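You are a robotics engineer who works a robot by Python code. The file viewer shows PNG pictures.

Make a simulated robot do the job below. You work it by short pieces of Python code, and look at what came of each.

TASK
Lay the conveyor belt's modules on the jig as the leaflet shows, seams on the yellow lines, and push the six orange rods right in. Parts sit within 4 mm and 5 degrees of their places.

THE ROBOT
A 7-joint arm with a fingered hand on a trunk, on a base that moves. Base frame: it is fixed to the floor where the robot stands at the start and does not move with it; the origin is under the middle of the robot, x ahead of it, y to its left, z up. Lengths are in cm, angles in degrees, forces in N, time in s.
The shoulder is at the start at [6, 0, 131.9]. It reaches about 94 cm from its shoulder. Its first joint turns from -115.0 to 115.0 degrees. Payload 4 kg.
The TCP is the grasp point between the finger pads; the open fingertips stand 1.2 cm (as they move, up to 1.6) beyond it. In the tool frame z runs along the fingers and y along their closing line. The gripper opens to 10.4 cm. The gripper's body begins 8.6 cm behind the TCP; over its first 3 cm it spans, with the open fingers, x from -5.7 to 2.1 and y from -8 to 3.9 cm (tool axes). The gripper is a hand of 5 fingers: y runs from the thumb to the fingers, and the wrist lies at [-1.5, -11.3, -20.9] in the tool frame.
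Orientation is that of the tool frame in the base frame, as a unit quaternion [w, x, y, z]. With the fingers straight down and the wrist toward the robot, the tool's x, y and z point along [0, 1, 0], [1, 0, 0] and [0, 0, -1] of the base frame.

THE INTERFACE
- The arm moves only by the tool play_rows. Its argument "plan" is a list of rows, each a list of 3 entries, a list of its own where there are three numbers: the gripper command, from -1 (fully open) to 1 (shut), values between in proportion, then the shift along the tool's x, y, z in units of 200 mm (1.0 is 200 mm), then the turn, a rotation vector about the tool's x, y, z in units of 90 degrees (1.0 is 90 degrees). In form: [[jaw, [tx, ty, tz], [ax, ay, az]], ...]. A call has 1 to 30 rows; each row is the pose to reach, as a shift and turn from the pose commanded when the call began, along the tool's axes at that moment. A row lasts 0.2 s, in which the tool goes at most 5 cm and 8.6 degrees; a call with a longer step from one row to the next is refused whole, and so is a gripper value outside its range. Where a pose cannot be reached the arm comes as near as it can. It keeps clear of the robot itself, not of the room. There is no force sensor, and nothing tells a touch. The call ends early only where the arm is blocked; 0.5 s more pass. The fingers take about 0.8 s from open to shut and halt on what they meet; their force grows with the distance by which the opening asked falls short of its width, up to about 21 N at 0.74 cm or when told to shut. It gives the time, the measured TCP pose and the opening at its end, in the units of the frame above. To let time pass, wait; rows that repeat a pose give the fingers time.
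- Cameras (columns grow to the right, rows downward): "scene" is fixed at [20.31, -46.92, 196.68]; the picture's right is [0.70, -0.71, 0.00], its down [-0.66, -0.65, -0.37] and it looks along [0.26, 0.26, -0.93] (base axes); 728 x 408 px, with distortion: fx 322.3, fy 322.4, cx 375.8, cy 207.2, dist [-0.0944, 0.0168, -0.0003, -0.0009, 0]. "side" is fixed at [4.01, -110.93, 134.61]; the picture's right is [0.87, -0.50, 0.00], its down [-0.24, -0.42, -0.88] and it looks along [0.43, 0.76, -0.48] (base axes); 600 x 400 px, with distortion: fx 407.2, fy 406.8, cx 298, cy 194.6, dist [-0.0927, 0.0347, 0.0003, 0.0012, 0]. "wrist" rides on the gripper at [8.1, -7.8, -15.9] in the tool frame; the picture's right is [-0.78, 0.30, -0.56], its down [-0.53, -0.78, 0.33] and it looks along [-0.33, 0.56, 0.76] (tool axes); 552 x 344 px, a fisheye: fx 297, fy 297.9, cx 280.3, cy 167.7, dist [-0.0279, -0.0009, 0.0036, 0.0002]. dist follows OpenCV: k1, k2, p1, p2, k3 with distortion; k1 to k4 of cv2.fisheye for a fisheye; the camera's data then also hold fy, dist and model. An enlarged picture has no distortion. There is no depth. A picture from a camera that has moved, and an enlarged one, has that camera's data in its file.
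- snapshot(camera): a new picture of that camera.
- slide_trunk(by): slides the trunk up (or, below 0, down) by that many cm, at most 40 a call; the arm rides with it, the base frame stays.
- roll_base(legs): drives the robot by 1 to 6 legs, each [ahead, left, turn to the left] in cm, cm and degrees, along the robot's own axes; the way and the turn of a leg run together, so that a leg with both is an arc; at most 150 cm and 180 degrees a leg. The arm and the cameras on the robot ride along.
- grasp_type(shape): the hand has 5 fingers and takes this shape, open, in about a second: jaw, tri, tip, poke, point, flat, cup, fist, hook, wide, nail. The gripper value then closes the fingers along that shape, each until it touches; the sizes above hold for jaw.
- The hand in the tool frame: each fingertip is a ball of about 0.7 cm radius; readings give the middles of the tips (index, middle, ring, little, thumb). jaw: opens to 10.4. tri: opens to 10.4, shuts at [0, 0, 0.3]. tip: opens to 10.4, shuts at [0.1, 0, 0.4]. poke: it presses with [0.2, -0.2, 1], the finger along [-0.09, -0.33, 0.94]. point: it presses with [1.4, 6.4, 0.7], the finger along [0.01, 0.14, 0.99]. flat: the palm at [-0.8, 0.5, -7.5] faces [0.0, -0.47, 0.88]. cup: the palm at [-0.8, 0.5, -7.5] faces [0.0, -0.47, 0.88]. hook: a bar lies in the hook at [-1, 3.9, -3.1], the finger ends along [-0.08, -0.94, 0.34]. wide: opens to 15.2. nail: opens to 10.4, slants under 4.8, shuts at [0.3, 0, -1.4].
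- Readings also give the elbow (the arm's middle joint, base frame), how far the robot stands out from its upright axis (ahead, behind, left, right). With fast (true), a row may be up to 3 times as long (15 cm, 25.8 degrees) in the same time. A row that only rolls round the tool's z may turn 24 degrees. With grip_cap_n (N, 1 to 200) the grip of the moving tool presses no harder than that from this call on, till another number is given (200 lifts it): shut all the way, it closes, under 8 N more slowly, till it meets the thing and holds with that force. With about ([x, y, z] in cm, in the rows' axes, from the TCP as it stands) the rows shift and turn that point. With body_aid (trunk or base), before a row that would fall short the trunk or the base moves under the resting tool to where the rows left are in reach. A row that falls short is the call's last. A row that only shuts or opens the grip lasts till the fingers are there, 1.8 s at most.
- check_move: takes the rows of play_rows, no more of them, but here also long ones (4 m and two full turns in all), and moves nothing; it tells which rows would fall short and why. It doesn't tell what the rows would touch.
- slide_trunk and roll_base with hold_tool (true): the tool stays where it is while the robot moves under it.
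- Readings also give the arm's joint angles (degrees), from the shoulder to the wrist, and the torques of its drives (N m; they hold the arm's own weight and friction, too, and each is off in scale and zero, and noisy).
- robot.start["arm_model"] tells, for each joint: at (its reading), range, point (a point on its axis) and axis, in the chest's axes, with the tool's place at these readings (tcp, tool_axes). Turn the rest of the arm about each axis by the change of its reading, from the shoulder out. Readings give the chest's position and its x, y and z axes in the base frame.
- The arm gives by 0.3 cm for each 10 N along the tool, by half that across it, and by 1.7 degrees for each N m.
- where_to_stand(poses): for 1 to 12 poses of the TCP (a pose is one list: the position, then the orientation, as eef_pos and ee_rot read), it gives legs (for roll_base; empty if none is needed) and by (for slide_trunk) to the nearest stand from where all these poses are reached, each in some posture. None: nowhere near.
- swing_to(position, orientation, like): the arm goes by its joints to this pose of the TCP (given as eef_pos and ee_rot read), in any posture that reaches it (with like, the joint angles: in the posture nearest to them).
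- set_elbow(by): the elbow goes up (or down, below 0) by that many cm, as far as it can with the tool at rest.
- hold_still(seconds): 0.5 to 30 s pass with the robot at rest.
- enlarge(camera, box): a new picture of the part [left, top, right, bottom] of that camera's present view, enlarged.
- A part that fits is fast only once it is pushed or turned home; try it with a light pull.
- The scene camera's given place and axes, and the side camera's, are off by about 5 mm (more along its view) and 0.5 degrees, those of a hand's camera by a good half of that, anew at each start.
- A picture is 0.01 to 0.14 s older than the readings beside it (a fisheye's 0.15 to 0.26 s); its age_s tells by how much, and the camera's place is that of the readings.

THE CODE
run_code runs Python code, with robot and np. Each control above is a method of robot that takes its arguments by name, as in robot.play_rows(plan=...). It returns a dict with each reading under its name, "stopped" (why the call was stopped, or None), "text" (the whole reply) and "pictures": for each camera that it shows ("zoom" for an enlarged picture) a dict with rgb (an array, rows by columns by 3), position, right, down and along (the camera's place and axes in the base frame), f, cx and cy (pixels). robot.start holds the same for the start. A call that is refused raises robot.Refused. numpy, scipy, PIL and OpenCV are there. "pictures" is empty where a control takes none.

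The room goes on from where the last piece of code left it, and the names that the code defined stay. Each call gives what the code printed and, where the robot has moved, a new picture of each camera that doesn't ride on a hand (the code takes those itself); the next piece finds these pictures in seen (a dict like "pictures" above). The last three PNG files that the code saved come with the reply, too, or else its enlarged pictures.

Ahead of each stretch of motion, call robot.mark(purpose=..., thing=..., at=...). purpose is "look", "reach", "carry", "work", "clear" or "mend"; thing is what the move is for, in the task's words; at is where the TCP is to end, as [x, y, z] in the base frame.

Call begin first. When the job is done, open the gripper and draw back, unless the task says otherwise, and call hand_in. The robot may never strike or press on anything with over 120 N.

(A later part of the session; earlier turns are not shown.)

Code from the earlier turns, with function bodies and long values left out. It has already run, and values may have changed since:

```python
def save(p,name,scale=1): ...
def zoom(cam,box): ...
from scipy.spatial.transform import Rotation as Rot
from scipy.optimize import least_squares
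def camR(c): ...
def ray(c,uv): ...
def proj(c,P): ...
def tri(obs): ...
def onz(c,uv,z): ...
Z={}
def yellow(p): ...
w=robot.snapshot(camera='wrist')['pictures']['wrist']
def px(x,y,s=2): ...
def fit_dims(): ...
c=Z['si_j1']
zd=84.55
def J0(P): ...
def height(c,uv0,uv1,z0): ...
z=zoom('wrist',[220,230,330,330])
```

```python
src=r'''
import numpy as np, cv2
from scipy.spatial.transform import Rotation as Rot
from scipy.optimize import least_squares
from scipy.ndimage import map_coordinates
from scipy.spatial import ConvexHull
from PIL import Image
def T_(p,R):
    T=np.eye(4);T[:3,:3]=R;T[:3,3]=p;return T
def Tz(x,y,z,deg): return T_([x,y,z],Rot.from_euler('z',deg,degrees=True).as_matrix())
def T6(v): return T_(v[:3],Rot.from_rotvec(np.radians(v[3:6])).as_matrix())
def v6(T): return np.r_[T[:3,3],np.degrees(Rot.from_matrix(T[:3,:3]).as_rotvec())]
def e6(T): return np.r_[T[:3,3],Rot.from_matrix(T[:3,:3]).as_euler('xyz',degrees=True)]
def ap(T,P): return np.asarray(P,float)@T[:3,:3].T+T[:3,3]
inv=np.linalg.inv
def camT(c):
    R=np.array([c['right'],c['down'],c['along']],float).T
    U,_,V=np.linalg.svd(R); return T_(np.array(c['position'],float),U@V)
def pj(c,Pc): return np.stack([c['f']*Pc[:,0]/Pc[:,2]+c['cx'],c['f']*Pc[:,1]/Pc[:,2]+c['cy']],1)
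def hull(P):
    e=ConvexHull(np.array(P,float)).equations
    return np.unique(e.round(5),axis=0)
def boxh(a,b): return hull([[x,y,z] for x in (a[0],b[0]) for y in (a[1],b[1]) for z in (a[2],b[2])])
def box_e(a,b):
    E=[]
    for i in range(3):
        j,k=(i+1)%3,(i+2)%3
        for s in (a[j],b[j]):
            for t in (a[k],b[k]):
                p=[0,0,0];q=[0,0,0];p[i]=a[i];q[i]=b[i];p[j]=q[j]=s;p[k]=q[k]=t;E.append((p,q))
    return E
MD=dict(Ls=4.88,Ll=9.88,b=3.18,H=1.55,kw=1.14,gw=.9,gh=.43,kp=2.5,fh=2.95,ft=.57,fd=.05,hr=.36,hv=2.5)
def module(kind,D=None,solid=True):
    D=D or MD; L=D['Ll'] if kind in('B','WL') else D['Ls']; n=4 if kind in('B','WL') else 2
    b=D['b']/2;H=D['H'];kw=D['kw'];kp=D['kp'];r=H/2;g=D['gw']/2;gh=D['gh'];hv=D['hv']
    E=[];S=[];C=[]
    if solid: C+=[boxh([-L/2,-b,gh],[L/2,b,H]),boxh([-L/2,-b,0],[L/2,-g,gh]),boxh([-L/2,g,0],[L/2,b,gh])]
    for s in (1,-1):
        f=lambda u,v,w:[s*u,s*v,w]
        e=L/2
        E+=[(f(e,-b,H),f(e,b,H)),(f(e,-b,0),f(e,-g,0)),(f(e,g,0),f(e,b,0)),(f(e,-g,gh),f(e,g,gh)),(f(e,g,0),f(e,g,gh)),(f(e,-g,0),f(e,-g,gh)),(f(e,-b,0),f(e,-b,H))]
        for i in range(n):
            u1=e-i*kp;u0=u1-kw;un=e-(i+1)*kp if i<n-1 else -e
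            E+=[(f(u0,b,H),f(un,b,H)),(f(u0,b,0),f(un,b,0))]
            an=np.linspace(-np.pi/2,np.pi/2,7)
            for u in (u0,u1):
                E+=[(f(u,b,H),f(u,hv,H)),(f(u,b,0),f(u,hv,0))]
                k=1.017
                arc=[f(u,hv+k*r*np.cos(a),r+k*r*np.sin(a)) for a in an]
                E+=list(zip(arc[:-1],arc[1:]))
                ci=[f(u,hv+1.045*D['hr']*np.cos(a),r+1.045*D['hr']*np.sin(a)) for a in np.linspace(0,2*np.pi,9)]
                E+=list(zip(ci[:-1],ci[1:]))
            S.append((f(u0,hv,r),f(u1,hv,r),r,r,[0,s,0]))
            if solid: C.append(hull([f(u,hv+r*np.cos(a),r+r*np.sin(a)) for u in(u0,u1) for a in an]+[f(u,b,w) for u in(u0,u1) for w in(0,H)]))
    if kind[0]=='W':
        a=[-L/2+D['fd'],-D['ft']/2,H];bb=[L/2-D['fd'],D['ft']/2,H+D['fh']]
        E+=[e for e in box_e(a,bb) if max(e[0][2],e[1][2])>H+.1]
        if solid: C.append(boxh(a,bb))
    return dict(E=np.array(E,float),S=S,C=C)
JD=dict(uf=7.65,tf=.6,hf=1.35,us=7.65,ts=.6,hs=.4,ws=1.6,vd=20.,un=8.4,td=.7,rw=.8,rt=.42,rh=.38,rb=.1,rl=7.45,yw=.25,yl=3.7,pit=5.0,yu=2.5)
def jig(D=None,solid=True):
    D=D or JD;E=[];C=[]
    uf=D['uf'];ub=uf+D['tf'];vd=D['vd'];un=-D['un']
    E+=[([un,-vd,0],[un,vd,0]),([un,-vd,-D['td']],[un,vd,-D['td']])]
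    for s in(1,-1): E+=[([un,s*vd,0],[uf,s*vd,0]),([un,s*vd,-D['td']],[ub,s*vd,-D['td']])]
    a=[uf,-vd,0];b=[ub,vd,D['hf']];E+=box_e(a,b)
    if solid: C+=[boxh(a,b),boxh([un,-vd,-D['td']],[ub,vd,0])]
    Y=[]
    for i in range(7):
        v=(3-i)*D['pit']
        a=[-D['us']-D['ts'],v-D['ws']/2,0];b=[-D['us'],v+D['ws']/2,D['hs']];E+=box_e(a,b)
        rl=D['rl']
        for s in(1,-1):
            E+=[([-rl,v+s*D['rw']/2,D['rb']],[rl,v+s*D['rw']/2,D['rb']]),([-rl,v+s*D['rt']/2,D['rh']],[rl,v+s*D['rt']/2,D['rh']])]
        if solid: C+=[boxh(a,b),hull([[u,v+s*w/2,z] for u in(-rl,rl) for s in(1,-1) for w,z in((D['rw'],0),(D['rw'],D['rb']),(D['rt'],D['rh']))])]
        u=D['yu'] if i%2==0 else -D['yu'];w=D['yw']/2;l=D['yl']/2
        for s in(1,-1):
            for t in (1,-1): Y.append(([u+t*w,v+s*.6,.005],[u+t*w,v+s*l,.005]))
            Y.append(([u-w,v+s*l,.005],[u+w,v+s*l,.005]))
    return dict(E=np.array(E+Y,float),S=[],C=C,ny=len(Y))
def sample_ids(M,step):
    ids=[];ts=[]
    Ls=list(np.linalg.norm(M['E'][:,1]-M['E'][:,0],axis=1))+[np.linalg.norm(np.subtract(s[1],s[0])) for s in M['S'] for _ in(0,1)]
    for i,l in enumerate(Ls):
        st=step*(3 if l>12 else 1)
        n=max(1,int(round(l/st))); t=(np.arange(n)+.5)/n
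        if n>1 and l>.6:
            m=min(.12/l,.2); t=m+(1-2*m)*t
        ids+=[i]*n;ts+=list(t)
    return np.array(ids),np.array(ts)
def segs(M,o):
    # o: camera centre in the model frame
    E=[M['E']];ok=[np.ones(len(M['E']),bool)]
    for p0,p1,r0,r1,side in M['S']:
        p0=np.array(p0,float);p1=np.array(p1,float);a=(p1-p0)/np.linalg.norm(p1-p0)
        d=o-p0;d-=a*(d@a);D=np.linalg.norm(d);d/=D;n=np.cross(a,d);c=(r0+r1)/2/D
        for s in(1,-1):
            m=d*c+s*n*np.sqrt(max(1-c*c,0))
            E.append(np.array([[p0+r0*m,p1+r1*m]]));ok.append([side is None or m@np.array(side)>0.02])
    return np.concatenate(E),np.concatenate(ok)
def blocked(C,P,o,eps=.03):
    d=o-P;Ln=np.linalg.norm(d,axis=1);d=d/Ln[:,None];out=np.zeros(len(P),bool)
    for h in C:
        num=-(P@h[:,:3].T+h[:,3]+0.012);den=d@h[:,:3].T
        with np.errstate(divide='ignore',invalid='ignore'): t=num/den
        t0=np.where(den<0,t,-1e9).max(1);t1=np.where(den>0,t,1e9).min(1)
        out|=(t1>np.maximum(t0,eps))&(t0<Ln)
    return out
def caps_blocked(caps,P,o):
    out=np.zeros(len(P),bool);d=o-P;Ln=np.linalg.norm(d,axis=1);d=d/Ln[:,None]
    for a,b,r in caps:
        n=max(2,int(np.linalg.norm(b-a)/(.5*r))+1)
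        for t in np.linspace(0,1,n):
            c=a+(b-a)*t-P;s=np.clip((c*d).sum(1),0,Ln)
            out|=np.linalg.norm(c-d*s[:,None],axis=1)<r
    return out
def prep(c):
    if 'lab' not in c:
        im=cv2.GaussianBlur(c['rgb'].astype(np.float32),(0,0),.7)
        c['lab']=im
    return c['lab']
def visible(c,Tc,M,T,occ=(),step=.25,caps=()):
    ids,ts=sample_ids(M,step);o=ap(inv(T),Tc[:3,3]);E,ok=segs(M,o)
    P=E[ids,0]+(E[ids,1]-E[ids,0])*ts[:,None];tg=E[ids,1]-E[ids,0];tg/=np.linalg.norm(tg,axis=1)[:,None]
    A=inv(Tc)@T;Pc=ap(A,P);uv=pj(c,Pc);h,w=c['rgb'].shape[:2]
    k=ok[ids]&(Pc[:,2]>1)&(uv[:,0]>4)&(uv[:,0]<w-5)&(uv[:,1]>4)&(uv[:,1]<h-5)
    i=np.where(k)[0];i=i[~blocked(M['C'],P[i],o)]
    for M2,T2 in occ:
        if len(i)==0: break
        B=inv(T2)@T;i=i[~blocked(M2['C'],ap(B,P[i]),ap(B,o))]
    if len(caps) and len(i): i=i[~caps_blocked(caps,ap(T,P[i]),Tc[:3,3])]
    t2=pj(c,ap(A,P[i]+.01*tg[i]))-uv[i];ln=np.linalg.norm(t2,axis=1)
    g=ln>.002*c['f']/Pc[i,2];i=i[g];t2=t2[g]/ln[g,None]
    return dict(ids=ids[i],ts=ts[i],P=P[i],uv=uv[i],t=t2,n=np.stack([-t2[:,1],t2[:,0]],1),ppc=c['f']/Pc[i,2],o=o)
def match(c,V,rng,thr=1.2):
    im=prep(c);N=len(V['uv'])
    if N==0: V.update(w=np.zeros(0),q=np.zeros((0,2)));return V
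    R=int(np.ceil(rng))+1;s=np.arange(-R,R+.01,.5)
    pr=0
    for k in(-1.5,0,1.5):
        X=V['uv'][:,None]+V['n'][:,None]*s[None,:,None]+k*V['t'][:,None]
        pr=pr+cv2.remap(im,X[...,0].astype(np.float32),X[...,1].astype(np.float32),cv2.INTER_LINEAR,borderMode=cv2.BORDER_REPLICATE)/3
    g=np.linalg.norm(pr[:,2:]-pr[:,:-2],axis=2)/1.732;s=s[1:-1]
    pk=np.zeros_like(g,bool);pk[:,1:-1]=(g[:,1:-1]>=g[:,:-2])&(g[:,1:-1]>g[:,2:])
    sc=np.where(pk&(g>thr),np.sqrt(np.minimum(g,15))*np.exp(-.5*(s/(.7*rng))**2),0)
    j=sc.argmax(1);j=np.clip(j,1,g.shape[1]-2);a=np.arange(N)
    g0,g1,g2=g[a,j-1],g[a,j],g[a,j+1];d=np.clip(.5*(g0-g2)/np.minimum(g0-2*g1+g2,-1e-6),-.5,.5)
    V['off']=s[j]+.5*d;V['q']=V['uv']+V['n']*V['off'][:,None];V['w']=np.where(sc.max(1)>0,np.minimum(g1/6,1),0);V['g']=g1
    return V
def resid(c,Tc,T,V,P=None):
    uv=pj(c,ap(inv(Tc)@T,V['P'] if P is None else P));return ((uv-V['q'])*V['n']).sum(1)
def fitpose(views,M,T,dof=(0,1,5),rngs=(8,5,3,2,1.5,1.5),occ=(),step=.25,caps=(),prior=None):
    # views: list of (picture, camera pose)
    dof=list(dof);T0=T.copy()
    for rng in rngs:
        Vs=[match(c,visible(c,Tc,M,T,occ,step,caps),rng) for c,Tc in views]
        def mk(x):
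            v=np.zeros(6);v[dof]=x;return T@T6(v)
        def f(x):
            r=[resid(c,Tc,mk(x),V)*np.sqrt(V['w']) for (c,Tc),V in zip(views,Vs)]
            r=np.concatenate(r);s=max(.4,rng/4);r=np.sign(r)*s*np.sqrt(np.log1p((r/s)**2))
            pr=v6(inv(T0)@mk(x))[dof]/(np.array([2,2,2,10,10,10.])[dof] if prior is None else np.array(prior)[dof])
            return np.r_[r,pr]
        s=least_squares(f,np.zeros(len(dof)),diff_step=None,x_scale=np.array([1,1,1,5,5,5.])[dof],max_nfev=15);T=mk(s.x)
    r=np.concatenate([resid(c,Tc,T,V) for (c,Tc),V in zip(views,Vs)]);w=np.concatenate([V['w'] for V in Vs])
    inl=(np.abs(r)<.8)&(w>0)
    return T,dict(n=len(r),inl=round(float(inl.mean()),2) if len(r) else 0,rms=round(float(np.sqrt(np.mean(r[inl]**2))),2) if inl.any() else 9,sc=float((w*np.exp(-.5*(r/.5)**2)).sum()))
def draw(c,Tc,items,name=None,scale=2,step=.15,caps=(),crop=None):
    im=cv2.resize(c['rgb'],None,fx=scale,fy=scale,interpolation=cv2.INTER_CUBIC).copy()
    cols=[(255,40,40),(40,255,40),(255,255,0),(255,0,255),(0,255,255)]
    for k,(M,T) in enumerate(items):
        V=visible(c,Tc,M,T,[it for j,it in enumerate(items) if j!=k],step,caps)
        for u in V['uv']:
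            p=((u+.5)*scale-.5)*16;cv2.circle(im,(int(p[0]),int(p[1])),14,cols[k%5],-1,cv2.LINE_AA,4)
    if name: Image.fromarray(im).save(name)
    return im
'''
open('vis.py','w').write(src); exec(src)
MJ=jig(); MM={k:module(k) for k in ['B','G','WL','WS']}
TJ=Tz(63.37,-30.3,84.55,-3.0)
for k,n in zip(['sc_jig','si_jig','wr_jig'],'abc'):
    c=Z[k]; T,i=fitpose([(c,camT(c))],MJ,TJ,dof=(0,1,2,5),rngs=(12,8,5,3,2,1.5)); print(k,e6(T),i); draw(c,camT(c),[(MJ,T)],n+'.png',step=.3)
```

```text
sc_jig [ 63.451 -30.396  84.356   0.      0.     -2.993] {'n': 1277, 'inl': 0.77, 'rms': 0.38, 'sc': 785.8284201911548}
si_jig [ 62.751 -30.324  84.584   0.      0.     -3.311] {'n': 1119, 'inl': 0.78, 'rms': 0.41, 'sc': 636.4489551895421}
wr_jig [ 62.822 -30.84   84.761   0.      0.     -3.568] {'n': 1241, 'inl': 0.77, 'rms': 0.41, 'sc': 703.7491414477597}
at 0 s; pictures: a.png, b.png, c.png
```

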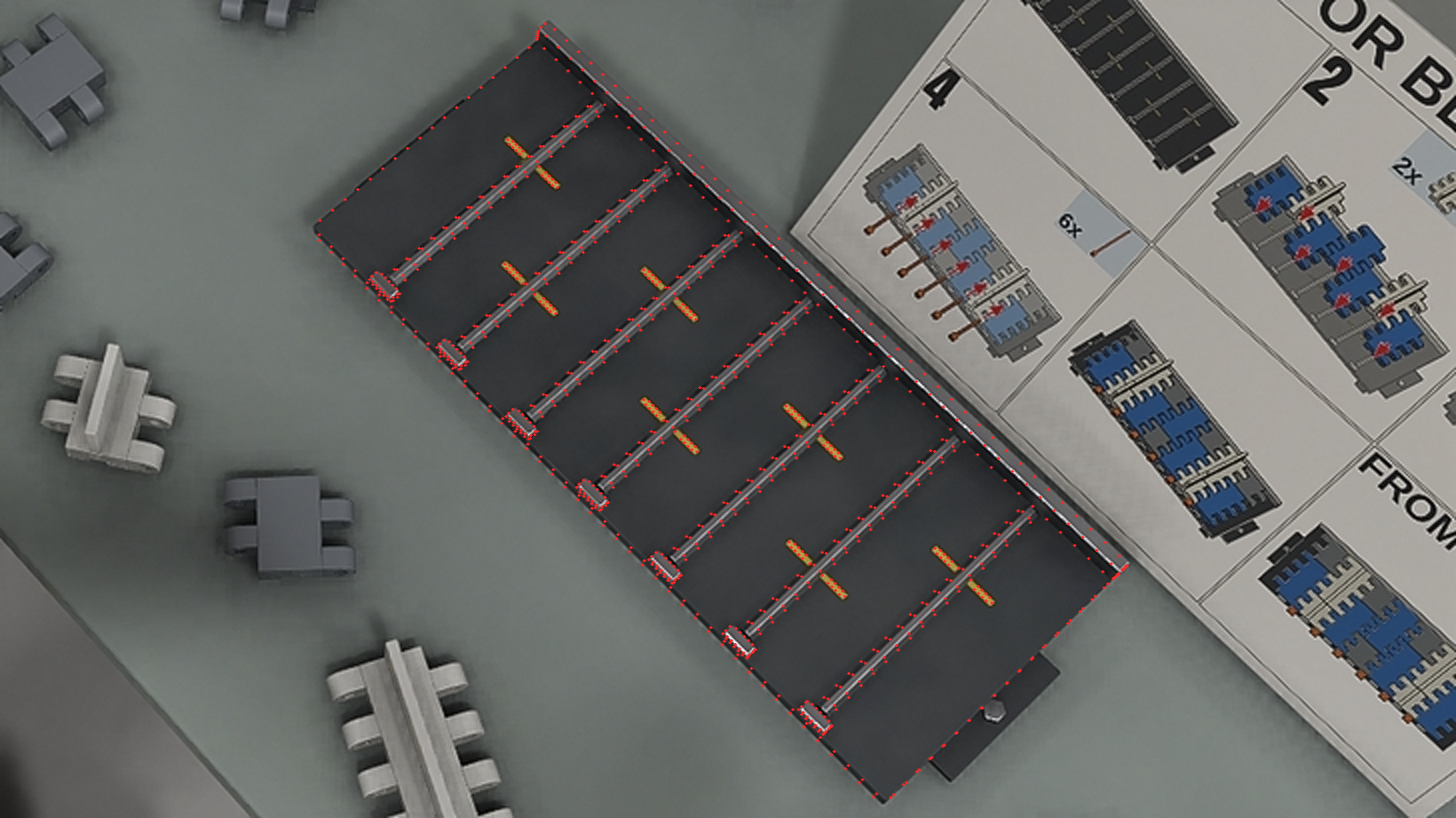

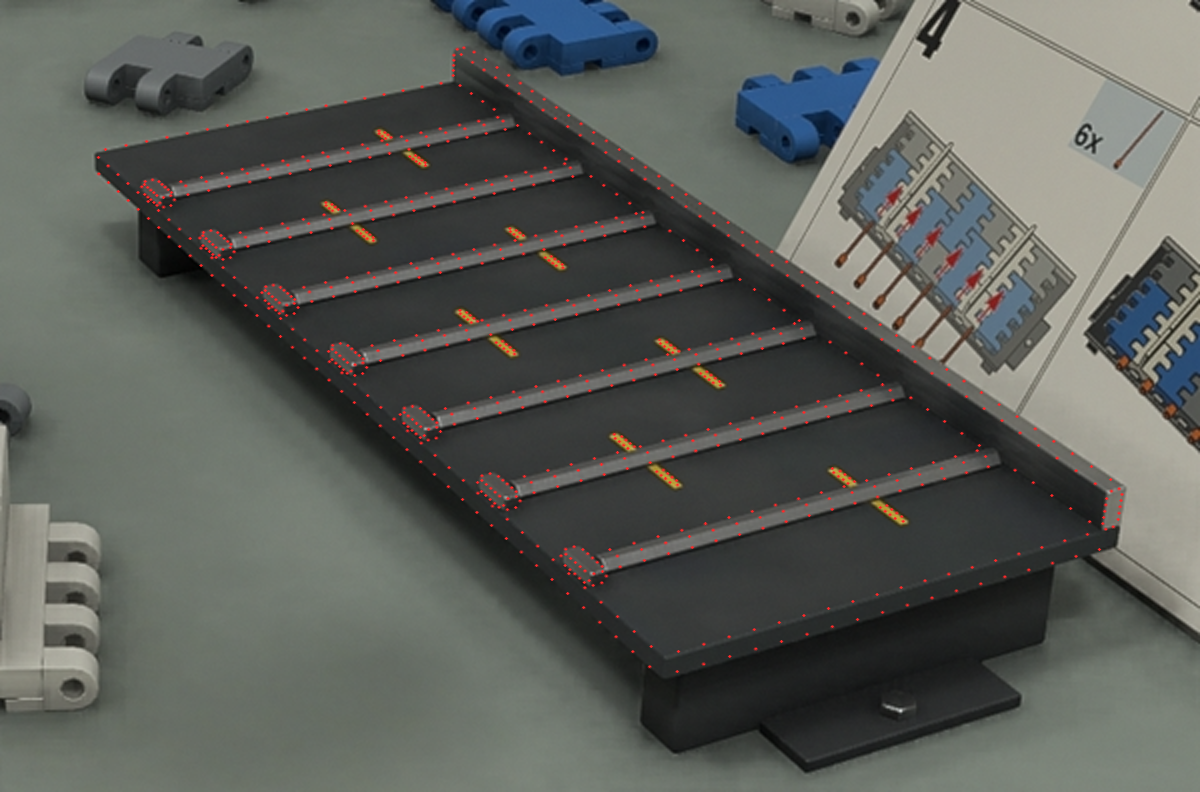

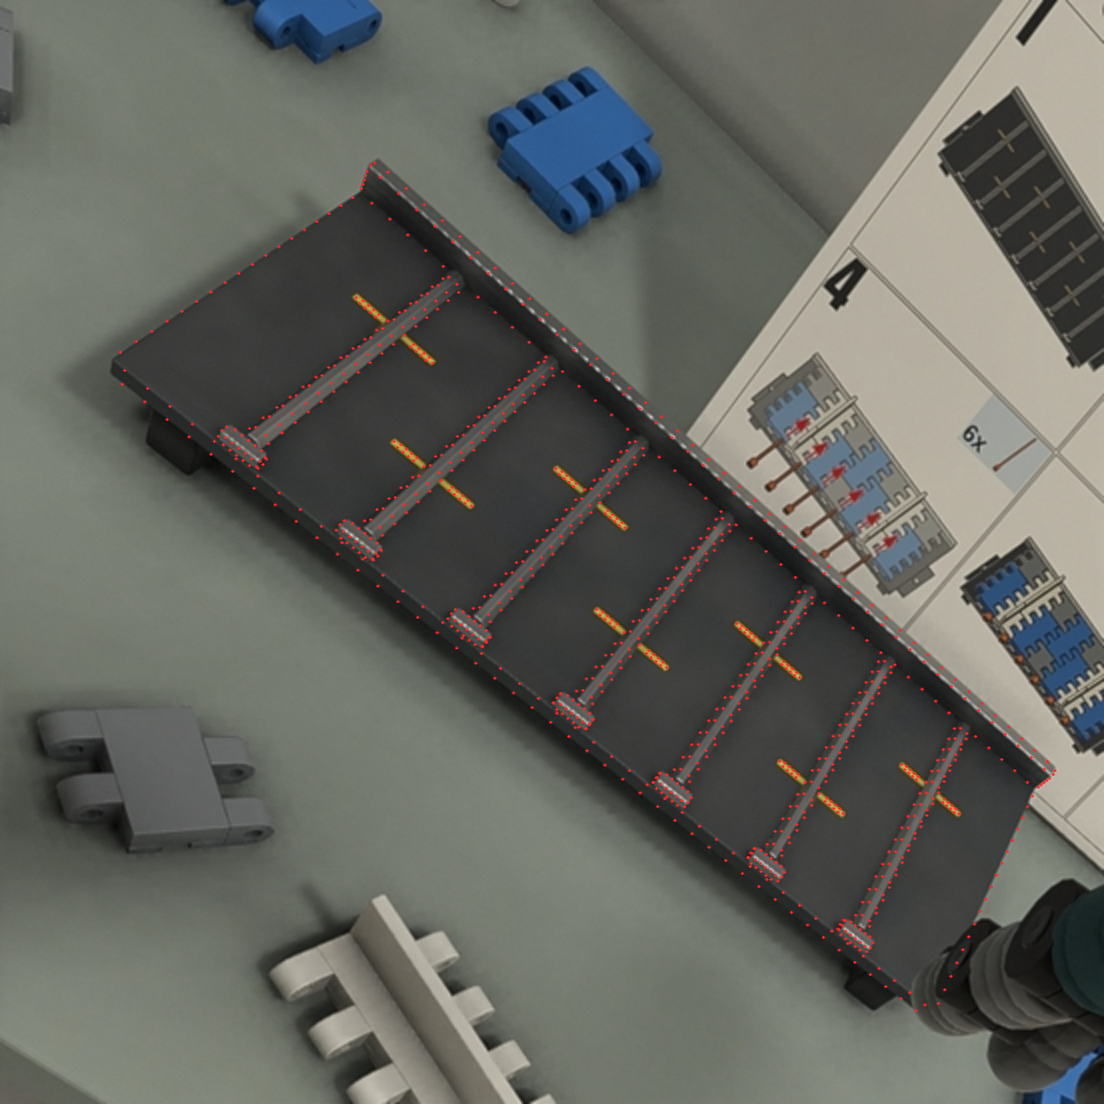

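```python
import time
sc0=robot.start['pictures']['scene']; si0=robot.start['pictures']['side']
def rawproj(c,P,Tc=None):
    Tc=camT(c) if Tc is None else Tc
    Pc=ap(inv(Tc),np.atleast_2d(P)).reshape(-1,1,3)
    K=np.array([[c['f'],0,c['cx']],[0,c['fy'],c['cy']],[0,0,1.]])
    if c['model']=='fisheye': return cv2.fisheye.projectPoints(Pc,np.zeros(3),np.zeros(3),K,np.array(c['dist'],float))[0].reshape(-1,2)
    return cv2.projectPoints(Pc,np.zeros(3),np.zeros(3),K,np.array(c['dist'],float))[0].reshape(-1,2)
def rawonz(c,uv,z):
    K=np.array([[c['f'],0,c['cx']],[0,c['fy'],c['cy']],[0,0,1.]])
    p=cv2.undistortPoints(np.array([[uv]],float),K,np.array(c['dist'],float)).ravel()
    T=camT(c);d=T[:3,:3]@[p[0],p[1],1];return T[:3,3]+d*(z-T[2,3])/d[2]
init=dict(B1=(303,163),WL1=(341,134),G1=(370,127),B2=(405,107),WS1=(429,120),B3=(402,134),B4=(438,146),G2=(368,156),G3=(338,169),G4=(328,194),WS2=(346,213),G5=(370,229),WL2=(387,259),B5=(484,283))
kind=lambda n:n[:-1]
OBJ={};ZS={}
t0=time.time()
for n,uv in init.items():
    P=rawonz(sc0,uv,81.6)
    c=zoom('scene',[uv[0]-50,uv[1]-29,uv[0]+50,uv[1]+29]); ZS[n]=c
    M=MM[kind(n)];Tc=camT(c);best=[]
    for a in range(0,180,12):
        T=Tz(P[0],P[1],80.15,a)
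        V=match(c,visible(c,Tc,M,T,step=.4),8); best.append(((V['w']*np.exp(-.5*(V['off']/3)**2)).mean(),a))
    best.sort(reverse=True);R_=[]
    for s,a in best[:4]:
        T,i=fitpose([(c,Tc)],M,Tz(P[0],P[1],80.15,a),rngs=(12,8,5,3,2,1.5),step=.3);R_.append((i['sc']/i['n'],T,i))
    s,T,i=max(R_,key=lambda x:x[0]);OBJ[n]=T;print(n,e6(T),i,round(time.time()-t0))
tiles=[]
for n in init:
    c=ZS[n];im=draw(c,camT(c),[(MM[kind(n)],OBJ[n])],scale=1,step=.3);u=pj(c,ap(inv(camT(c)),[OBJ[n][:3,3]]))[0].astype(int)
    im=np.pad(im,((150,150),(150,150),(0,0)));tiles.append(im[u[1]+25:u[1]+275,u[0]+25:u[0]+275])
tiles.append(tiles[0]*0)
Image.fromarray(np.vstack([np.hstack(tiles[i*5:i*5+5]) for i in range(3)])).save('a.png')
```

```text
B1 [45.568 19.953 80.15   0.     0.    44.882] {'n': 330, 'inl': 0.96, 'rms': 0.25, 'sc': 271.5029723523828} 3
WL1 [ 66.147  19.009  80.15    0.      0.    164.23 ] {'n': 346, 'inl': 0.37, 'rms': 0.43, 'sc': 76.54757858522046} 6
G1 [ 77.274  13.059  80.15    0.      0.    162.698] {'n': 184, 'inl': 0.36, 'rms': 0.43, 'sc': 39.75540696796634} 10
B2 [96.124  9.431 80.15   0.     0.    64.376] {'n': 318, 'inl': 0.92, 'rms': 0.28, 'sc': 250.22808691143496} 12
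WS1 [98.01  -3.156 80.15   0.     0.    23.063] {'n': 246, 'inl': 0.9, 'rms': 0.31, 'sc': 191.02040115058878} 15
B3 [84.585  0.885 80.15   0.     0.    84.173] {'n': 320, 'inl': 0.91, 'rms': 0.27, 'sc': 247.66689092407748} 18
B4 [ 90.591 -14.208  80.15    0.      0.     -7.226] {'n': 326, 'inl': 0.93, 'rms': 0.32, 'sc': 243.80080124053416} 21
G2 [ 66.676   3.346  80.15    0.      0.    123.349] {'n': 176, 'inl': 0.7, 'rms': 0.34, 'sc': 100.86042190953088} 23
G3 [53.405  7.245 80.15   0.     0.    -6.725] {'n': 182, 'inl': 0.76, 'rms': 0.28, 'sc': 119.22062107215143} 26
G4 [43.161  1.953 80.15   0.     0.    89.3  ] {'n': 186, 'inl': 0.9, 'rms': 0.3, 'sc': 138.904118508155} 28
WS2 [42.437 -8.901 80.15   0.     0.    32.384] {'n': 250, 'inl': 0.86, 'rms': 0.31, 'sc': 182.1225472456986} 31
G5 [ 44.648 -19.783  80.15    0.      0.     46.699] {'n': 192, 'inl': 0.79, 'rms': 0.3, 'sc': 119.0095792918357} 33
WL2 [ 41.006 -32.458  80.15    0.      0.     62.185] {'n': 404, 'inl': 0.73, 'rms': 0.33, 'sc': 252.0333781393797} 36
B5 [ 59.21  -62.772  80.15    0.      0.    101.435] {'n': 325, 'inl': 0.84, 'rms': 0.31, 'sc': 230.17093387154208} 39
at 0 s; pictures: a.png
```

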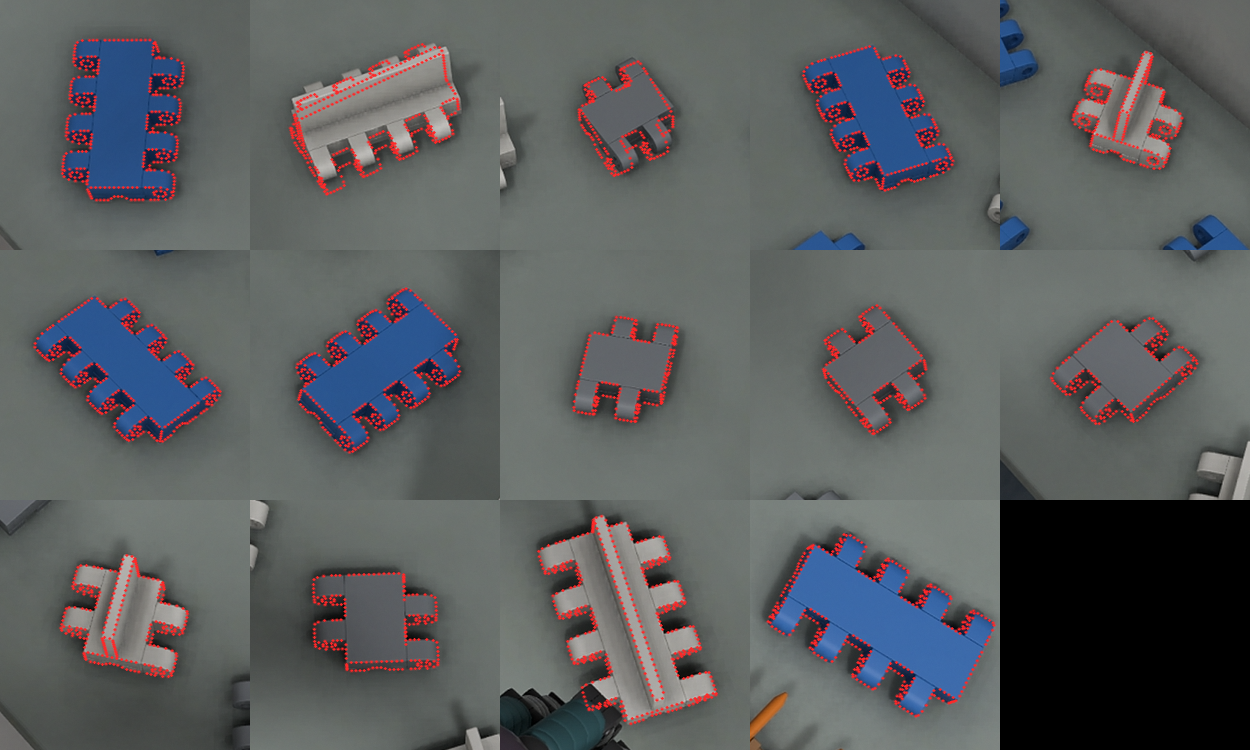

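```python
def multistart(views,M,T,dof=(0,1,5),dx=.4,da=0,rngs=(6,4,2.5,1.5),step=.3,**kw):
    R_=[]
    for x,y in [(0,0),(1,0),(-1,0),(0,1),(0,-1)]:
        T1,i=fitpose(views,M,T@Tz(x*dx,y*dx,0,0),dof=dof,rngs=rngs,step=step,**kw);R_.append((i['sc']/max(i['n'],1),T1,i))
        if i['inl']>.8: break
    s,T,i=max(R_,key=lambda x:x[0]);return T,i
for n in ['WL1','G1','G2']:
    c=ZS[n];OBJ[n],i=multistart([(c,camT(c))],MM[kind(n)],OBJ[n]);print(n,e6(OBJ[n]),i)
def zoom_at(cam,P,half=None,Tc=None,c0=None):
    c0=c0 or {'scene':sc0,'side':si0}[cam]
    uv=rawproj(c0,P,Tc); h,w=c0['rgb'].shape[:2]
    lo=uv.min(0);hi=uv.max(0);m=(lo+hi)/2
    hx,hy={'scene':(55,31),'side':(45,30),'wrist':(40,40)}[cam]
    hx=max(hx,(hi[0]-lo[0])/2+3);hy=max(hy,(hi[1]-lo[1])/2+3)
    box=[max(0,m[0]-hx),max(0,m[1]-hy),min(w,m[0]+hx),min(h,m[1]+hy)]
    return zoom(cam,[int(round(b)) for b in box])
VIEWS=[]  # (picture, camera name, object name)
for n in init: VIEWS.append((ZS[n],'scene',n))
w0=w
for n in ['B1','WL1','G1','B2','WS1','B3','G2','G3','G4','WS2','G5','WL2','B5']:
    VIEWS.append((zoom_at('side',OBJ[n][:3,3]+[0,0,1]),'side',n))
for n in ['G3','G4','WS2','G5','WL2','B4']:
    VIEWS.append((zoom_at('wrist',OBJ[n][:3,3]+[0,0,1],c0=w0),'wrist',n))
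TJ=Tz(63.451,-30.396,84.356,-3.0)
for v in (13,0,-13):
    P=ap(TJ,[[u,v+d,0] for u in(-8.5,8.5) for d in(-7.5,7.5)])
    for cam in ['scene','side','wrist']: VIEWS.append((zoom_at(cam,P,c0=w0 if cam=='wrist' else None),cam,'J'))
OBJ['J']=TJ
print(len(VIEWS))
# camera poses relative to the jig, as a start
COR={'scene':np.eye(4)}
for cam,k,T in [('side','si_jig',Tz(62.751,-30.324,84.584,-3.311)),('wrist','wr_jig',Tz(62.822,-30.84,84.761,-3.568))]:
    c=Z[k];T,i=fitpose([(c,camT(c))],MJ,T,dof=range(6),rngs=(3,2,1.5));COR[cam]=inv(camT(c))@TJ@inv(T)@camT(c);print(cam,e6(T),i,v6(COR[cam]))
for c,cam,n in VIEWS:
    if n!='J' and cam!='scene':
        Tc=camT(c)@COR[cam];T,i=fitpose([(c,Tc)],MM[kind(n)],OBJ[n],rngs=(10,6,4,2.5,1.5),step=.3);print(cam,n,v6(inv(OBJ[n])@T),i)
Image.fromarray(np.zeros((8,8,3),np.uint8)).save('a.png')
```

```text
WL1 [ 66.375  19.383  80.15    0.      0.    162.879] {'n': 346, 'inl': 0.38, 'rms': 0.42, 'sc': 85.89535416084237}
G1 [ 77.477  13.205  80.15    0.      0.    168.739] {'n': 182, 'inl': 0.85, 'rms': 0.27, 'sc': 129.77115743596516}
G2 [ 66.677   3.347  80.15    0.      0.    123.355] {'n': 176, 'inl': 0.69, 'rms': 0.34, 'sc': 101.08591392078336}
42
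side [ 62.857 -30.166  84.489   0.175  -0.     -3.16 ] {'n': 1119, 'inl': 0.78, 'rms': 0.38, 'sc': 663.67514530279} [ 0.839 -0.205  0.117 -0.157 -0.103 -0.146]
wrist [ 62.856 -30.844  84.725   0.24   -0.023  -3.421] {'n': 1241, 'inl': 0.78, 'rms': 0.39, 'sc': 727.0555124086211} [-0.238 -0.519  0.507  0.136  0.024 -0.465]
side B1 [-0.773 -0.458  0.     0.     0.    -0.134] {'n': 268, 'inl': 0.88, 'rms': 0.33, 'sc': 195.58727821633218}
side WL1 [-0.27   0.276  0.     0.     0.    -6.207] {'n': 307, 'inl': 0.66, 'rms': 0.36, 'sc': 167.23405604536657}
side G1 [ 0.148  0.866  0.     0.     0.    -0.162] {'n': 160, 'inl': 0.93, 'rms': 0.28, 'sc': 114.85099247592062}
side B2 [0.357 0.016 0.    0.    0.    0.239] {'n': 259, 'inl': 0.58, 'rms': 0.43, 'sc': 110.43163082091353}
side WS1 [-0.526 -0.467  0.     0.     0.    -0.292] {'n': 211, 'inl': 0.84, 'rms': 0.33, 'sc': 149.80520744069293}
side B3 [-0.722  0.259  0.     0.     0.    -0.122] {'n': 272, 'inl': 0.91, 'rms': 0.31, 'sc': 210.0581631624711}
side G2 [-0.441  0.612  0.     0.     0.    -0.13 ] {'n': 170, 'inl': 0.93, 'rms': 0.34, 'sc': 116.63980598644935}
side G3 [-0.143 -0.762  0.     0.     0.    -0.265] {'n': 164, 'inl': 0.93, 'rms': 0.27, 'sc': 122.00337139162667}
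side G4 [-0.664  0.23   0.     0.     0.    -0.131] {'n': 165, 'inl': 0.82, 'rms': 0.32, 'sc': 109.08540508053112}
side WS2 [-0.491 -0.339  0.     0.     0.    -0.165] {'n': 199, 'inl': 0.79, 'rms': 0.35, 'sc': 126.43507363718663}
side G5 [-0.541 -0.182  0.     0.     0.    -0.011] {'n': 162, 'inl': 0.77, 'rms': 0.41, 'sc': 90.39173723975787}
side WL2 [-0.471 -0.006  0.     0.     0.    -0.144] {'n': 367, 'inl': 0.81, 'rms': 0.38, 'sc': 242.86171475792395}
side B5 [-0.299  0.273  0.     0.     0.    -0.143] {'n': 304, 'inl': 0.88, 'rms': 0.35, 'sc': 216.28833527835337}
wrist G3 [-0.149 -0.123  0.     0.     0.    -0.007] {'n': 172, 'inl': 0.81, 'rms': 0.32, 'sc': 113.8085843569145}
wrist G4 [-0.068  0.162  0.     0.     0.     0.167] {'n': 180, 'inl': 0.79, 'rms': 0.31, 'sc': 121.6616093455996}
wrist WS2 [-0.166  0.055  0.     0.     0.    -0.019] {'n': 247, 'inl': 0.83, 'rms': 0.37, 'sc': 164.32889257066972}
wrist G5 [-0.102  0.121  0.     0.     0.     0.083] {'n': 184, 'inl': 0.81, 'rms': 0.38, 'sc': 109.47592005628206}
wrist WL2 [-0.037  0.153  0.     0.     0.     0.029] {'n': 384, 'inl': 0.68, 'rms': 0.39, 'sc': 205.36722335842893}
wrist B4 [-0.123 -0.052  0.     0.     0.     0.099] {'n': 280, 'inl': 0.79, 'rms': 0.36, 'sc': 181.27237233603898}
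at 0 s; pictures: a.png
```

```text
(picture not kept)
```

```python
src2=r'''
class BA:
    def __init__(s): s.x={};s.mu={};s.sg={};s.fix=set()
    def add(s,n,x,sg,mu=None):
        s.x[n]=np.array(x,float);s.mu[n]=np.array(x if mu is None else mu,float);s.sg[n]=np.ones(len(s.x[n]))*np.array(sg,float)
    def solve(s,terms,it=3):
        names=[n for n in s.x if n not in s.fix and any(n in t[0] for t in terms)]
        o={};k=0
        for n in names: o[n]=k;k+=len(s.x[n])
        for _ in range(it):
            H=np.zeros((k,k));g=np.zeros(k)
            for n in names:
                i=np.arange(o[n],o[n]+len(s.x[n]));H[i,i]+=1/s.sg[n]**2;g[i]+=(s.x[n]-s.mu[n])/s.sg[n]**2
            for dep,f,wf in terms:
                r=f(s.x);w=wf(r);J=[];I=[]
                for n in dep:
                    if n in s.fix: continue
                    for j in range(len(s.x[n])):
                        s.x[n][j]+=1e-4;J.append((f(s.x)-r)/1e-4);s.x[n][j]-=1e-4;I.append(o[n]+j)
                if not I or not len(r): continue
                J=np.array(J);H[np.ix_(I,I)]+=(J*w)@J.T;g[I]+=(J*w)@r
            d=-np.linalg.solve(H,g)
            for n in names: s.x[n]+=d[o[n]:o[n]+len(s.x[n])]
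        C=np.sqrt(np.diag(np.linalg.inv(H)));s.sd={n:C[o[n]:o[n]+len(s.x[n])] for n in names}
def edge_term(c,dep,camf,objf,Mf,x,rng,occ=(),step=.25,caps=(),neff=40,dimname=None):
    # camf(x), objf(x): poses; Mf(x,solid): model
    M=Mf(x,True);V=match(c,visible(c,camf(x),M,objf(x),occ,step,caps),rng);N=max((V['w']>0).sum(),1)
    if dimname:
        d0=x[dimname].copy();dP=[]
        def pts(M):
            E,_=segs(M,V['o']);return E[V['ids'],0]+(E[V['ids'],1]-E[V['ids'],0])*V['ts'][:,None]
        P0=pts(M)
        for j in range(len(d0)):
            x[dimname][j]+=1e-3;dP.append((pts(Mf(x,False))-P0)/1e-3);x[dimname][j]-=1e-3
        dP=np.array(dP)
        f=lambda x:resid(c,camf(x),objf(x),V,P0+np.tensordot(x[dimname]-d0,dP,1))
    else: f=lambda x:resid(c,camf(x),objf(x),V)
    sc=max(.5,rng/4)
    return (dep,f,lambda r:V['w']/(1+(r/sc)**2)/.35**2*min(1,neff/N))
'''
open('vis2.py','w').write(src2); exec(src2)
ba=BA()
ba.add('scene',np.zeros(6),[.4,.4,.7,.35,.35,.35]);ba.add('side',np.zeros(6),[.4,.4,.7,.35,.35,.35]);ba.add('wrist',np.zeros(6),[.25,.25,.35,.2,.2,.2])
ba.x['side']=v6(COR['side']);ba.x['wrist']=v6(COR['wrist'])
ba.add('zt',[80.35],5);ba.add('J',[63.451,-30.396,84.356,-3.0],5)
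OBJ['WL1']=OBJ['WL1']@Tz(0,0,0,-6.2)
c=ZS['WL1'];OBJ['WL1'],i=multistart([(c,camT(c))],MM['WL'],OBJ['WL1']);print(i)
for n in init:
    e=e6(OBJ[n]);p=e[:2]+(np.array([20.31,-46.92])-e[:2])*.2/116
    ba.add(n,[p[0],p[1],e[5]],5)
mk=[k for k in MD];jk=[k for k in JD if k not in('pit','yu')]
ba.add('md',[MD[k] for k in mk],.05);ba.add('jd',[JD[k] for k in jk],.1)
def mdl(n):
    if n=='J': return lambda x,solid:jig({**JD,**dict(zip(jk,x['jd']))},solid)
    return lambda x,solid:module(kind(n),dict(zip(mk,x['md'])),solid)
def objf(n):
    if n=='J': return lambda x:Tz(*x['J'])
    return lambda x:Tz(x[n][0],x[n][1],x['zt'][0],x[n][2])
def terms0(rng,dims=True):
    T=[]
    for c,cam,n in VIEWS:
        dn='jd' if n=='J' else 'md'
        T.append(edge_term(c,[cam,n]+([] if n=='J' else ['zt'])+([dn] if dims else []),(lambda x,T0=camT(c),cam=cam:T0@T6(x[cam])),objf(n),mdl(n),ba.x,rng,dimname=dn if dims else None))
    return T
t0=time.time()
for rng,dims in [(8,False),(5,False),(3,False),(3,True),(2,True),(2,True)]:
    T=terms0(rng,dims);ba.solve(T,3)
    r=np.concatenate([t[1](ba.x) for t in T]);print(rng,(np.abs(r)<.8).mean(),round(time.time()-t0))
for n in ba.x: print(n,ba.x[n],ba.sd[n] if n in('scene','side','wrist','J','zt') else '')
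print(dict(zip(mk,ba.x['md'].round(3).tolist())));print(dict(zip(jk,ba.x['jd'].round(3).tolist())))
print([(v[1],v[2],round(float((np.abs(t[1](ba.x))<.8).mean()),2)) for v,t in zip(VIEWS,T)])
```

```text
{'n': 343, 'inl': 0.75, 'rms': 0.33, 'sc': 219.7467895199028}
8 0.5169472247497725 1
5 0.5690321846923689 2
3 0.6095535968154677 4
3 0.6903137789904502 7
2 0.6995806766614969 10
2 0.6988394806388601 14
scene [ 0.039 -0.051 -0.315 -0.345 -0.148  0.347] [0.206 0.196 0.243 0.029 0.061 0.13 ]
side [ 0.018 -0.207 -0.434 -0.288  0.049  0.033] [0.243 0.216 0.228 0.008 0.122 0.068]
wrist [-0.103  0.019  0.203 -0.104 -0.119 -0.169] [0.205 0.194 0.243 0.079 0.05  0.106]
zt [80.3] [0.234]
J [ 62.621 -30.8    84.428  -3.322] [0.212 0.234 0.234 0.14 ]
B1 [44.97  19.597 44.565] 
WL1 [ 65.946  18.722 156.577] 
G1 [ 76.711  12.584 168.732] 
B2 [95.193  8.672 64.113] 
WS1 [97.017 -3.88  22.787] 
B3 [83.714  0.248 83.926] 
B4 [ 89.606 -14.819  -7.479] 
G2 [ 65.936   2.845 123.31 ] 
G3 [52.741  6.828 -6.914] 
G4 [42.477  1.629 89.113] 
WS2 [41.699 -9.202 32.118] 
G5 [ 43.825 -20.059  46.496] 
WL2 [ 40.206 -32.723  61.847] 
B5 [ 58.21  -63.128 101.224] 
md [4.869 9.845 3.174 1.546 1.12  0.917 0.48  2.491 2.92  0.558 0.018 0.374 2.497] 
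jd [ 7.627  0.767  1.356  7.634  0.538  0.456  1.538 19.987  8.303  0.751  0.782  0.343  0.393  0.116  7.45   0.31   3.801] 
{'Ls': 4.869, 'Ll': 9.845, 'b': 3.174, 'H': 1.546, 'kw': 1.12, 'gw': 0.917, 'gh': 0.48, 'kp': 2.491, 'fh': 2.92, 'ft': 0.558, 'fd': 0.018, 'hr': 0.374, 'hv': 2.497}
{'uf': 7.627, 'tf': 0.767, 'hf': 1.356, 'us': 7.634, 'ts': 0.538, 'hs': 0.456, 'ws': 1.538, 'vd': 19.987, 'un': 8.303, 'td': 0.751, 'rw': 0.782, 'rt': 0.343, 'rh': 0.393, 'rb': 0.116, 'rl': 7.45, 'yw': 0.31, 'yl': 3.801}
[('scene', 'B1', 0.96), ('scene', 'WL1', 0.64), ('scene', 'G1', 0.87), ('scene', 'B2', 0.92), ('scene', 'WS1', 0.94), ('scene', 'B3', 0.93), ('scene', 'B4', 0.94), ('scene', 'G2', 0.75), ('scene', 'G3', 0.78), ('scene', 'G4', 0.89), ('scene', 'WS2', 0.83), ('scene', 'G5', 0.72), ('scene', 'WL2', 0.73), ('scene', 'B5', 0.86), ('side', 'B1', 0.21), ('side', 'WL1', 0.65), ('side', 'G1', 0.15), ('side', 'B2', 0.5), ('side', 'WS1', 0.25), ('side', 'B3', 0.19), ('side', 'G2', 0.21), ('side', 'G3', 0.33), ('side', 'G4', 0.22), ('side', 'WS2', 0.42), ('side', 'G5', 0.17), ('side', 'WL2', 0.48), ('side', 'B5', 0.21), ('wrist', 'G3', 0.81), ('wrist', 'G4', 0.83), ('wrist', 'WS2', 0.83), ('wrist', 'G5', 0.77), ('wrist', 'WL2', 0.5), ('wrist', 'B4', 0.74), ('scene', 'J', 0.93), ('side', 'J', 0.64), ('wrist', 'J', 0.6), ('scene', 'J', 0.92), ('side', 'J', 0.74), ('wrist', 'J', 0.82), ('scene', 'J', 0.9), ('side', 'J', 0.79), ('wrist', 'J', 0.89)]
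at 0 s; pictures: none, as the robot has not moved
```

```python
def upd():
    global MD,JD,MM,MJ
    MD.update(dict(zip(mk,ba.x['md'])));JD.update(dict(zip(jk,ba.x['jd'])))
    MM={k:module(k) for k in ['B','G','WL','WS']};MJ=jig()
MD=dict(Ls=4.88,Ll=9.88,b=3.18,H=1.55,kw=1.14,gw=.9,gh=.43,kp=2.5,fh=2.95,ft=.57,fd=.05,hr=.36,hv=2.5)
ba.x['md']=np.array([MD[k] for k in mk])
def local_term(c,dep,camf,objf_,Mf,x,dimname=None,Tloc=None,**kw):
    # match edges at the picture's own best pose
    Tc=camf(x);M=Mf(x,True)
    V=match(c,visible(c,Tc,M,Tloc,kw.get('occ',()),kw.get('step',.25),kw.get('caps',())),2);N=max((V['w']>0).sum(),1)
    r0=resid(c,Tc,Tloc,V);w=V['w']/(1+(r0/.5)**2)/.35**2*min(1,kw.get('neff',40)/N)
    if dimname:
        d0=x[dimname].copy();dP=[]
        def pts(M):
            E,_=segs(M,V['o']);return E[V['ids'],0]+(E[V['ids'],1]-E[V['ids'],0])*V['ts'][:,None]
        P0=pts(M)
        for j in range(len(d0)):
            x[dimname][j]+=1e-3;dP.append((pts(Mf(x,False))-P0)/1e-3);x[dimname][j]-=1e-3
        dP=np.array(dP)
        f=lambda x:resid(c,camf(x),objf_(x),V,P0+np.tensordot(x[dimname]-d0,dP,1))
    else: f=lambda x:resid(c,camf(x),objf_(x),V)
    return (dep,f,lambda r:w)
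t0=time.time()
for rep in range(2):
    T=[]
    for c,cam,n in VIEWS:
        camf=(lambda x,T0=camT(c),cam=cam:T0@T6(x[cam]));M=mdl(n)(ba.x,True)
        Tl,i=multistart([(c,camf(ba.x))],M,objf(n)(ba.x),dof=(0,1,2,5),dx=.2,rngs=(5,3,2,1.5),prior=[1,1,.2,1,1,2],step=.3) if (rep==0 and cam!='scene') else fitpose([(c,camf(ba.x))],M,objf(n)(ba.x),dof=(0,1,2,5),rngs=(3,2,1.5),prior=[1,1,.2,1,1,2],step=.3)
        dn='jd' if n=='J' else 'md'
        T.append(local_term(c,[cam,n,dn]+([] if n=='J' else ['zt']),camf,objf(n),mdl(n),ba.x,dn,Tl))
    ba.solve(T,3)
    print([(v[1],v[2],round(float((np.abs(t[1](ba.x))<.8).mean()),2)) for v,t in zip(VIEWS,T)],time.time()-t0)
for n in ba.x: print(n,ba.x[n],ba.sd[n] if n in('scene','side','wrist','J','zt') else '')
print(dict(zip(mk,ba.x['md'].round(3).tolist())));print(dict(zip(jk,ba.x['jd'].round(3).tolist())))
```

```text
[('scene', 'B1', 0.33), ('scene', 'WL1', 0.75), ('scene', 'G1', 0.63), ('scene', 'B2', 0.65), ('scene', 'WS1', 0.43), ('scene', 'B3', 0.14), ('scene', 'B4', 0.91), ('scene', 'G2', 0.24), ('scene', 'G3', 0.78), ('scene', 'G4', 0.75), ('scene', 'WS2', 0.83), ('scene', 'G5', 0.78), ('scene', 'WL2', 0.69), ('scene', 'B5', 0.75), ('side', 'B1', 0.07), ('side', 'WL1', 0.66), ('side', 'G1', 0.19), ('side', 'B2', 0.19), ('side', 'WS1', 0.11), ('side', 'B3', 0.08), ('side', 'G2', 0.23), ('side', 'G3', 0.45), ('side', 'G4', 0.29), ('side', 'WS2', 0.59), ('side', 'G5', 0.55), ('side', 'WL2', 0.68), ('side', 'B5', 0.88), ('wrist', 'G3', 0.81), ('wrist', 'G4', 0.81), ('wrist', 'WS2', 0.82), ('wrist', 'G5', 0.8), ('wrist', 'WL2', 0.72), ('wrist', 'B4', 0.88), ('scene', 'J', 0.86), ('side', 'J', 0.77), ('wrist', 'J', 0.81), ('scene', 'J', 0.92), ('side', 'J', 0.81), ('wrist', 'J', 0.93), ('scene', 'J', 0.92), ('side', 'J', 0.74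), ('wrist', 'J', 0.89)] 20.750184059143066
[('scene', 'B1', 0.95), ('scene', 'WL1', 0.66), ('scene', 'G1', 0.76), ('scene', 'B2', 0.39), ('scene', 'WS1', 0.53), ('scene', 'B3', 0.59), ('scene', 'B4', 0.91), ('scene', 'G2', 0.73), ('scene', 'G3', 0.78), ('scene', 'G4', 0.89), ('scene', 'WS2', 0.82), ('scene', 'G5', 0.79), ('scene', 'WL2', 0.75), ('scene', 'B5', 0.87), ('side', 'B1', 0.87), ('side', 'WL1', 0.68), ('side', 'G1', 0.63), ('side', 'B2', 0.17), ('side', 'WS1', 0.26), ('side', 'B3', 0.31), ('side', 'G2', 0.56), ('side', 'G3', 0.86), ('side', 'G4', 0.84), ('side', 'WS2', 0.69), ('side', 'G5', 0.78), ('side', 'WL2', 0.71), ('side', 'B5', 0.93), ('wrist', 'G3', 0.83), ('wrist', 'G4', 0.82), ('wrist', 'WS2', 0.85), ('wrist', 'G5', 0.8), ('wrist', 'WL2', 0.8), ('wrist', 'B4', 0.88), ('scene', 'J', 0.87), ('side', 'J', 0.88), ('wrist', 'J', 0.86), ('scene', 'J', 0.9), ('side', 'J', 0.91), ('wrist', 'J', 0.94), ('scene', 'J', 0.92), ('side', 'J', 0.89), ('wrist', 'J', 0.93)] 27.508049726486206
scene [-0.107  0.265 -0.357 -0.201 -0.055  0.368] [0.205 0.195 0.243 0.026 0.059 0.13 ]
side [ 0.198 -0.118 -0.294 -0.19  -0.026  0.2  ] [0.243 0.216 0.228 0.006 0.122 0.068]
wrist [-0.101 -0.092  0.097 -0.218 -0.014 -0.287] [0.205 0.194 0.243 0.079 0.049 0.106]
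zt [80.057] [0.234]
J [ 62.608 -30.864  84.514  -3.354] [0.211 0.234 0.234 0.14 ]
B1 [45.095 19.688 44.479] 
WL1 [ 66.108  18.871 156.432] 
G1 [ 76.919  12.638 168.629] 
B2 [95.507  8.86  63.954] 
WS1 [97.314 -3.896 22.602] 
B3 [83.893  0.339 83.705] 
B4 [ 89.86  -14.822  -7.513] 
G2 [ 66.098   2.87  123.212] 
G3 [52.863  6.897 -6.926] 
G4 [42.571  1.701 89.081] 
WS2 [41.789 -9.163 32.053] 
G5 [ 43.94  -20.07   46.446] 
WL2 [ 40.228 -32.745  61.85 ] 
B5 [ 58.269 -63.224 101.152] 
md [4.893 9.886 3.182 1.564 1.129 0.914 0.484 2.5   2.968 0.558 0.026 0.372 2.507] 
jd [ 7.621  0.784  1.334  7.61   0.543  0.439  1.538 19.977  8.302  0.733  0.784  0.338  0.407  0.13   7.448  0.313  3.804] 
{'Ls': 4.893, 'Ll': 9.886, 'b': 3.182, 'H': 1.564, 'kw': 1.129, 'gw': 0.914, 'gh': 0.484, 'kp': 2.5, 'fh': 2.968, 'ft': 0.558, 'fd': 0.026, 'hr': 0.372, 'hv': 2.507}
{'uf': 7.621, 'tf': 0.784, 'hf': 1.334, 'us': 7.61, 'ts': 0.543, 'hs': 0.439, 'ws': 1.538, 'vd': 19.977, 'un': 8.302, 'td': 0.733, 'rw': 0.784, 'rt': 0.338, 'rh': 0.407, 'rb': 0.13, 'rl': 7.448, 'yw': 0.313, 'yl': 3.804}
at 0 s; pictures: none, as the robot has not moved
```

```python
for rep in range(3):
    T=[]
    for c,cam,n in VIEWS:
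        camf=(lambda x,T0=camT(c),cam=cam:T0@T6(x[cam]));M=mdl(n)(ba.x,True)
        Tl,i=multistart([(c,camf(ba.x))],M,objf(n)(ba.x),dof=(0,1,2,5),dx=.15,rngs=(5,3,2,1.5),prior=[1,1,.2,1,1,2],step=.3) if (rep==0 and cam=='side') else fitpose([(c,camf(ba.x))],M,objf(n)(ba.x),dof=(0,1,2,5),rngs=(3,2,1.5),prior=[1,1,.2,1,1,2],step=.3)
        dn='jd' if n=='J' else 'md'
        T.append(local_term(c,[cam,n,dn]+([] if n=='J' else ['zt']),camf,objf(n),mdl(n),ba.x,dn,Tl))
    ba.solve(T,3)
print([(v[1],v[2],round(float((np.abs(t[1](ba.x))<.8).mean()),2)) for v,t in zip(VIEWS,T)],time.time()-t0)
for n in ba.x: print(n,ba.x[n],ba.sd[n] if n in('scene','side','wrist','J','zt') else '')
print(dict(zip(mk,ba.x['md'].round(3).tolist())));print(dict(zip(jk,ba.x['jd'].round(3).tolist())))
TERMS0=T; upd()
z=zoom('side',[0,0,330,400]); save(z,'a.png',2)
z=zoom('scene',[150,130,530,408]); save(z,'b.png',2); Z['sc_wide']=z
```

```text
[('scene', 'B1', 0.97), ('scene', 'WL1', 0.73), ('scene', 'G1', 0.85), ('scene', 'B2', 0.92), ('scene', 'WS1', 0.93), ('scene', 'B3', 0.94), ('scene', 'B4', 0.93), ('scene', 'G2', 0.77), ('scene', 'G3', 0.77), ('scene', 'G4', 0.89), ('scene', 'WS2', 0.83), ('scene', 'G5', 0.79), ('scene', 'WL2', 0.76), ('scene', 'B5', 0.87), ('side', 'B1', 0.9), ('side', 'WL1', 0.93), ('side', 'G1', 0.95), ('side', 'B2', 0.94), ('side', 'WS1', 0.82), ('side', 'B3', 0.94), ('side', 'G2', 0.92), ('side', 'G3', 0.94), ('side', 'G4', 0.84), ('side', 'WS2', 0.81), ('side', 'G5', 0.72), ('side', 'WL2', 0.83), ('side', 'B5', 0.93), ('wrist', 'G3', 0.85), ('wrist', 'G4', 0.82), ('wrist', 'WS2', 0.88), ('wrist', 'G5', 0.79), ('wrist', 'WL2', 0.8), ('wrist', 'B4', 0.91), ('scene', 'J', 0.85), ('side', 'J', 0.93), ('wrist', 'J', 0.87), ('scene', 'J', 0.9), ('side', 'J', 0.92), ('wrist',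 'J', 0.93), ('scene', 'J', 0.91), ('side', 'J', 0.89), ('wrist', 'J', 0.94)] 60.941689252853394
scene [-0.068  0.173 -0.413 -0.238 -0.102  0.395] [0.204 0.195 0.243 0.025 0.058 0.13 ]
side [ 0.146  0.103 -0.181 -0.045 -0.032  0.109] [0.243 0.216 0.228 0.006 0.122 0.068]
wrist [-0.068 -0.116  0.004 -0.242 -0.045 -0.297] [0.205 0.194 0.243 0.079 0.049 0.106]
zt [80.123] [0.234]
J [ 62.544 -30.831  84.588  -3.366] [0.211 0.234 0.234 0.14 ]
B1 [45.047 19.751 44.53 ] 
WL1 [ 66.018  18.872 156.464] 
G1 [ 76.881  12.716 168.562] 
B2 [95.427  8.781 64.021] 
WS1 [97.241 -3.815 22.787] 
B3 [83.885  0.335 83.816] 
B4 [ 89.784 -14.792  -7.513] 
G2 [ 66.048   2.942 123.201] 
G3 [52.818  6.95  -6.924] 
G4 [42.525  1.745 89.053] 
WS2 [41.74  -9.126 32.075] 
G5 [ 43.893 -20.036  46.487] 
WL2 [ 40.185 -32.718  61.883] 
B5 [ 58.201 -63.174 101.193] 
md [4.893 9.886 3.184 1.557 1.13  0.922 0.499 2.5   2.977 0.562 0.021 0.373 2.505] 
jd [ 7.618  0.781  1.339  7.599  0.55   0.423  1.541 19.964  8.303  0.731  0.787  0.332  0.421  0.139  7.45   0.313  3.805] 
{'Ls': 4.893, 'Ll': 9.886, 'b': 3.184, 'H': 1.557, 'kw': 1.13, 'gw': 0.922, 'gh': 0.499, 'kp': 2.5, 'fh': 2.977, 'ft': 0.562, 'fd': 0.021, 'hr': 0.373, 'hv': 2.505}
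{'uf': 7.618, 'tf': 0.781, 'hf': 1.339, 'us': 7.599, 'ts': 0.55, 'hs': 0.423, 'ws': 1.541, 'vd': 19.964, 'un': 8.303, 'td': 0.731, 'rw': 0.787, 'rt': 0.332, 'rh': 0.421, 'rb': 0.139, 'rl': 7.45, 'yw': 0.313, 'yl': 3.805}
at 0 s; pictures: a.png, b.png
```

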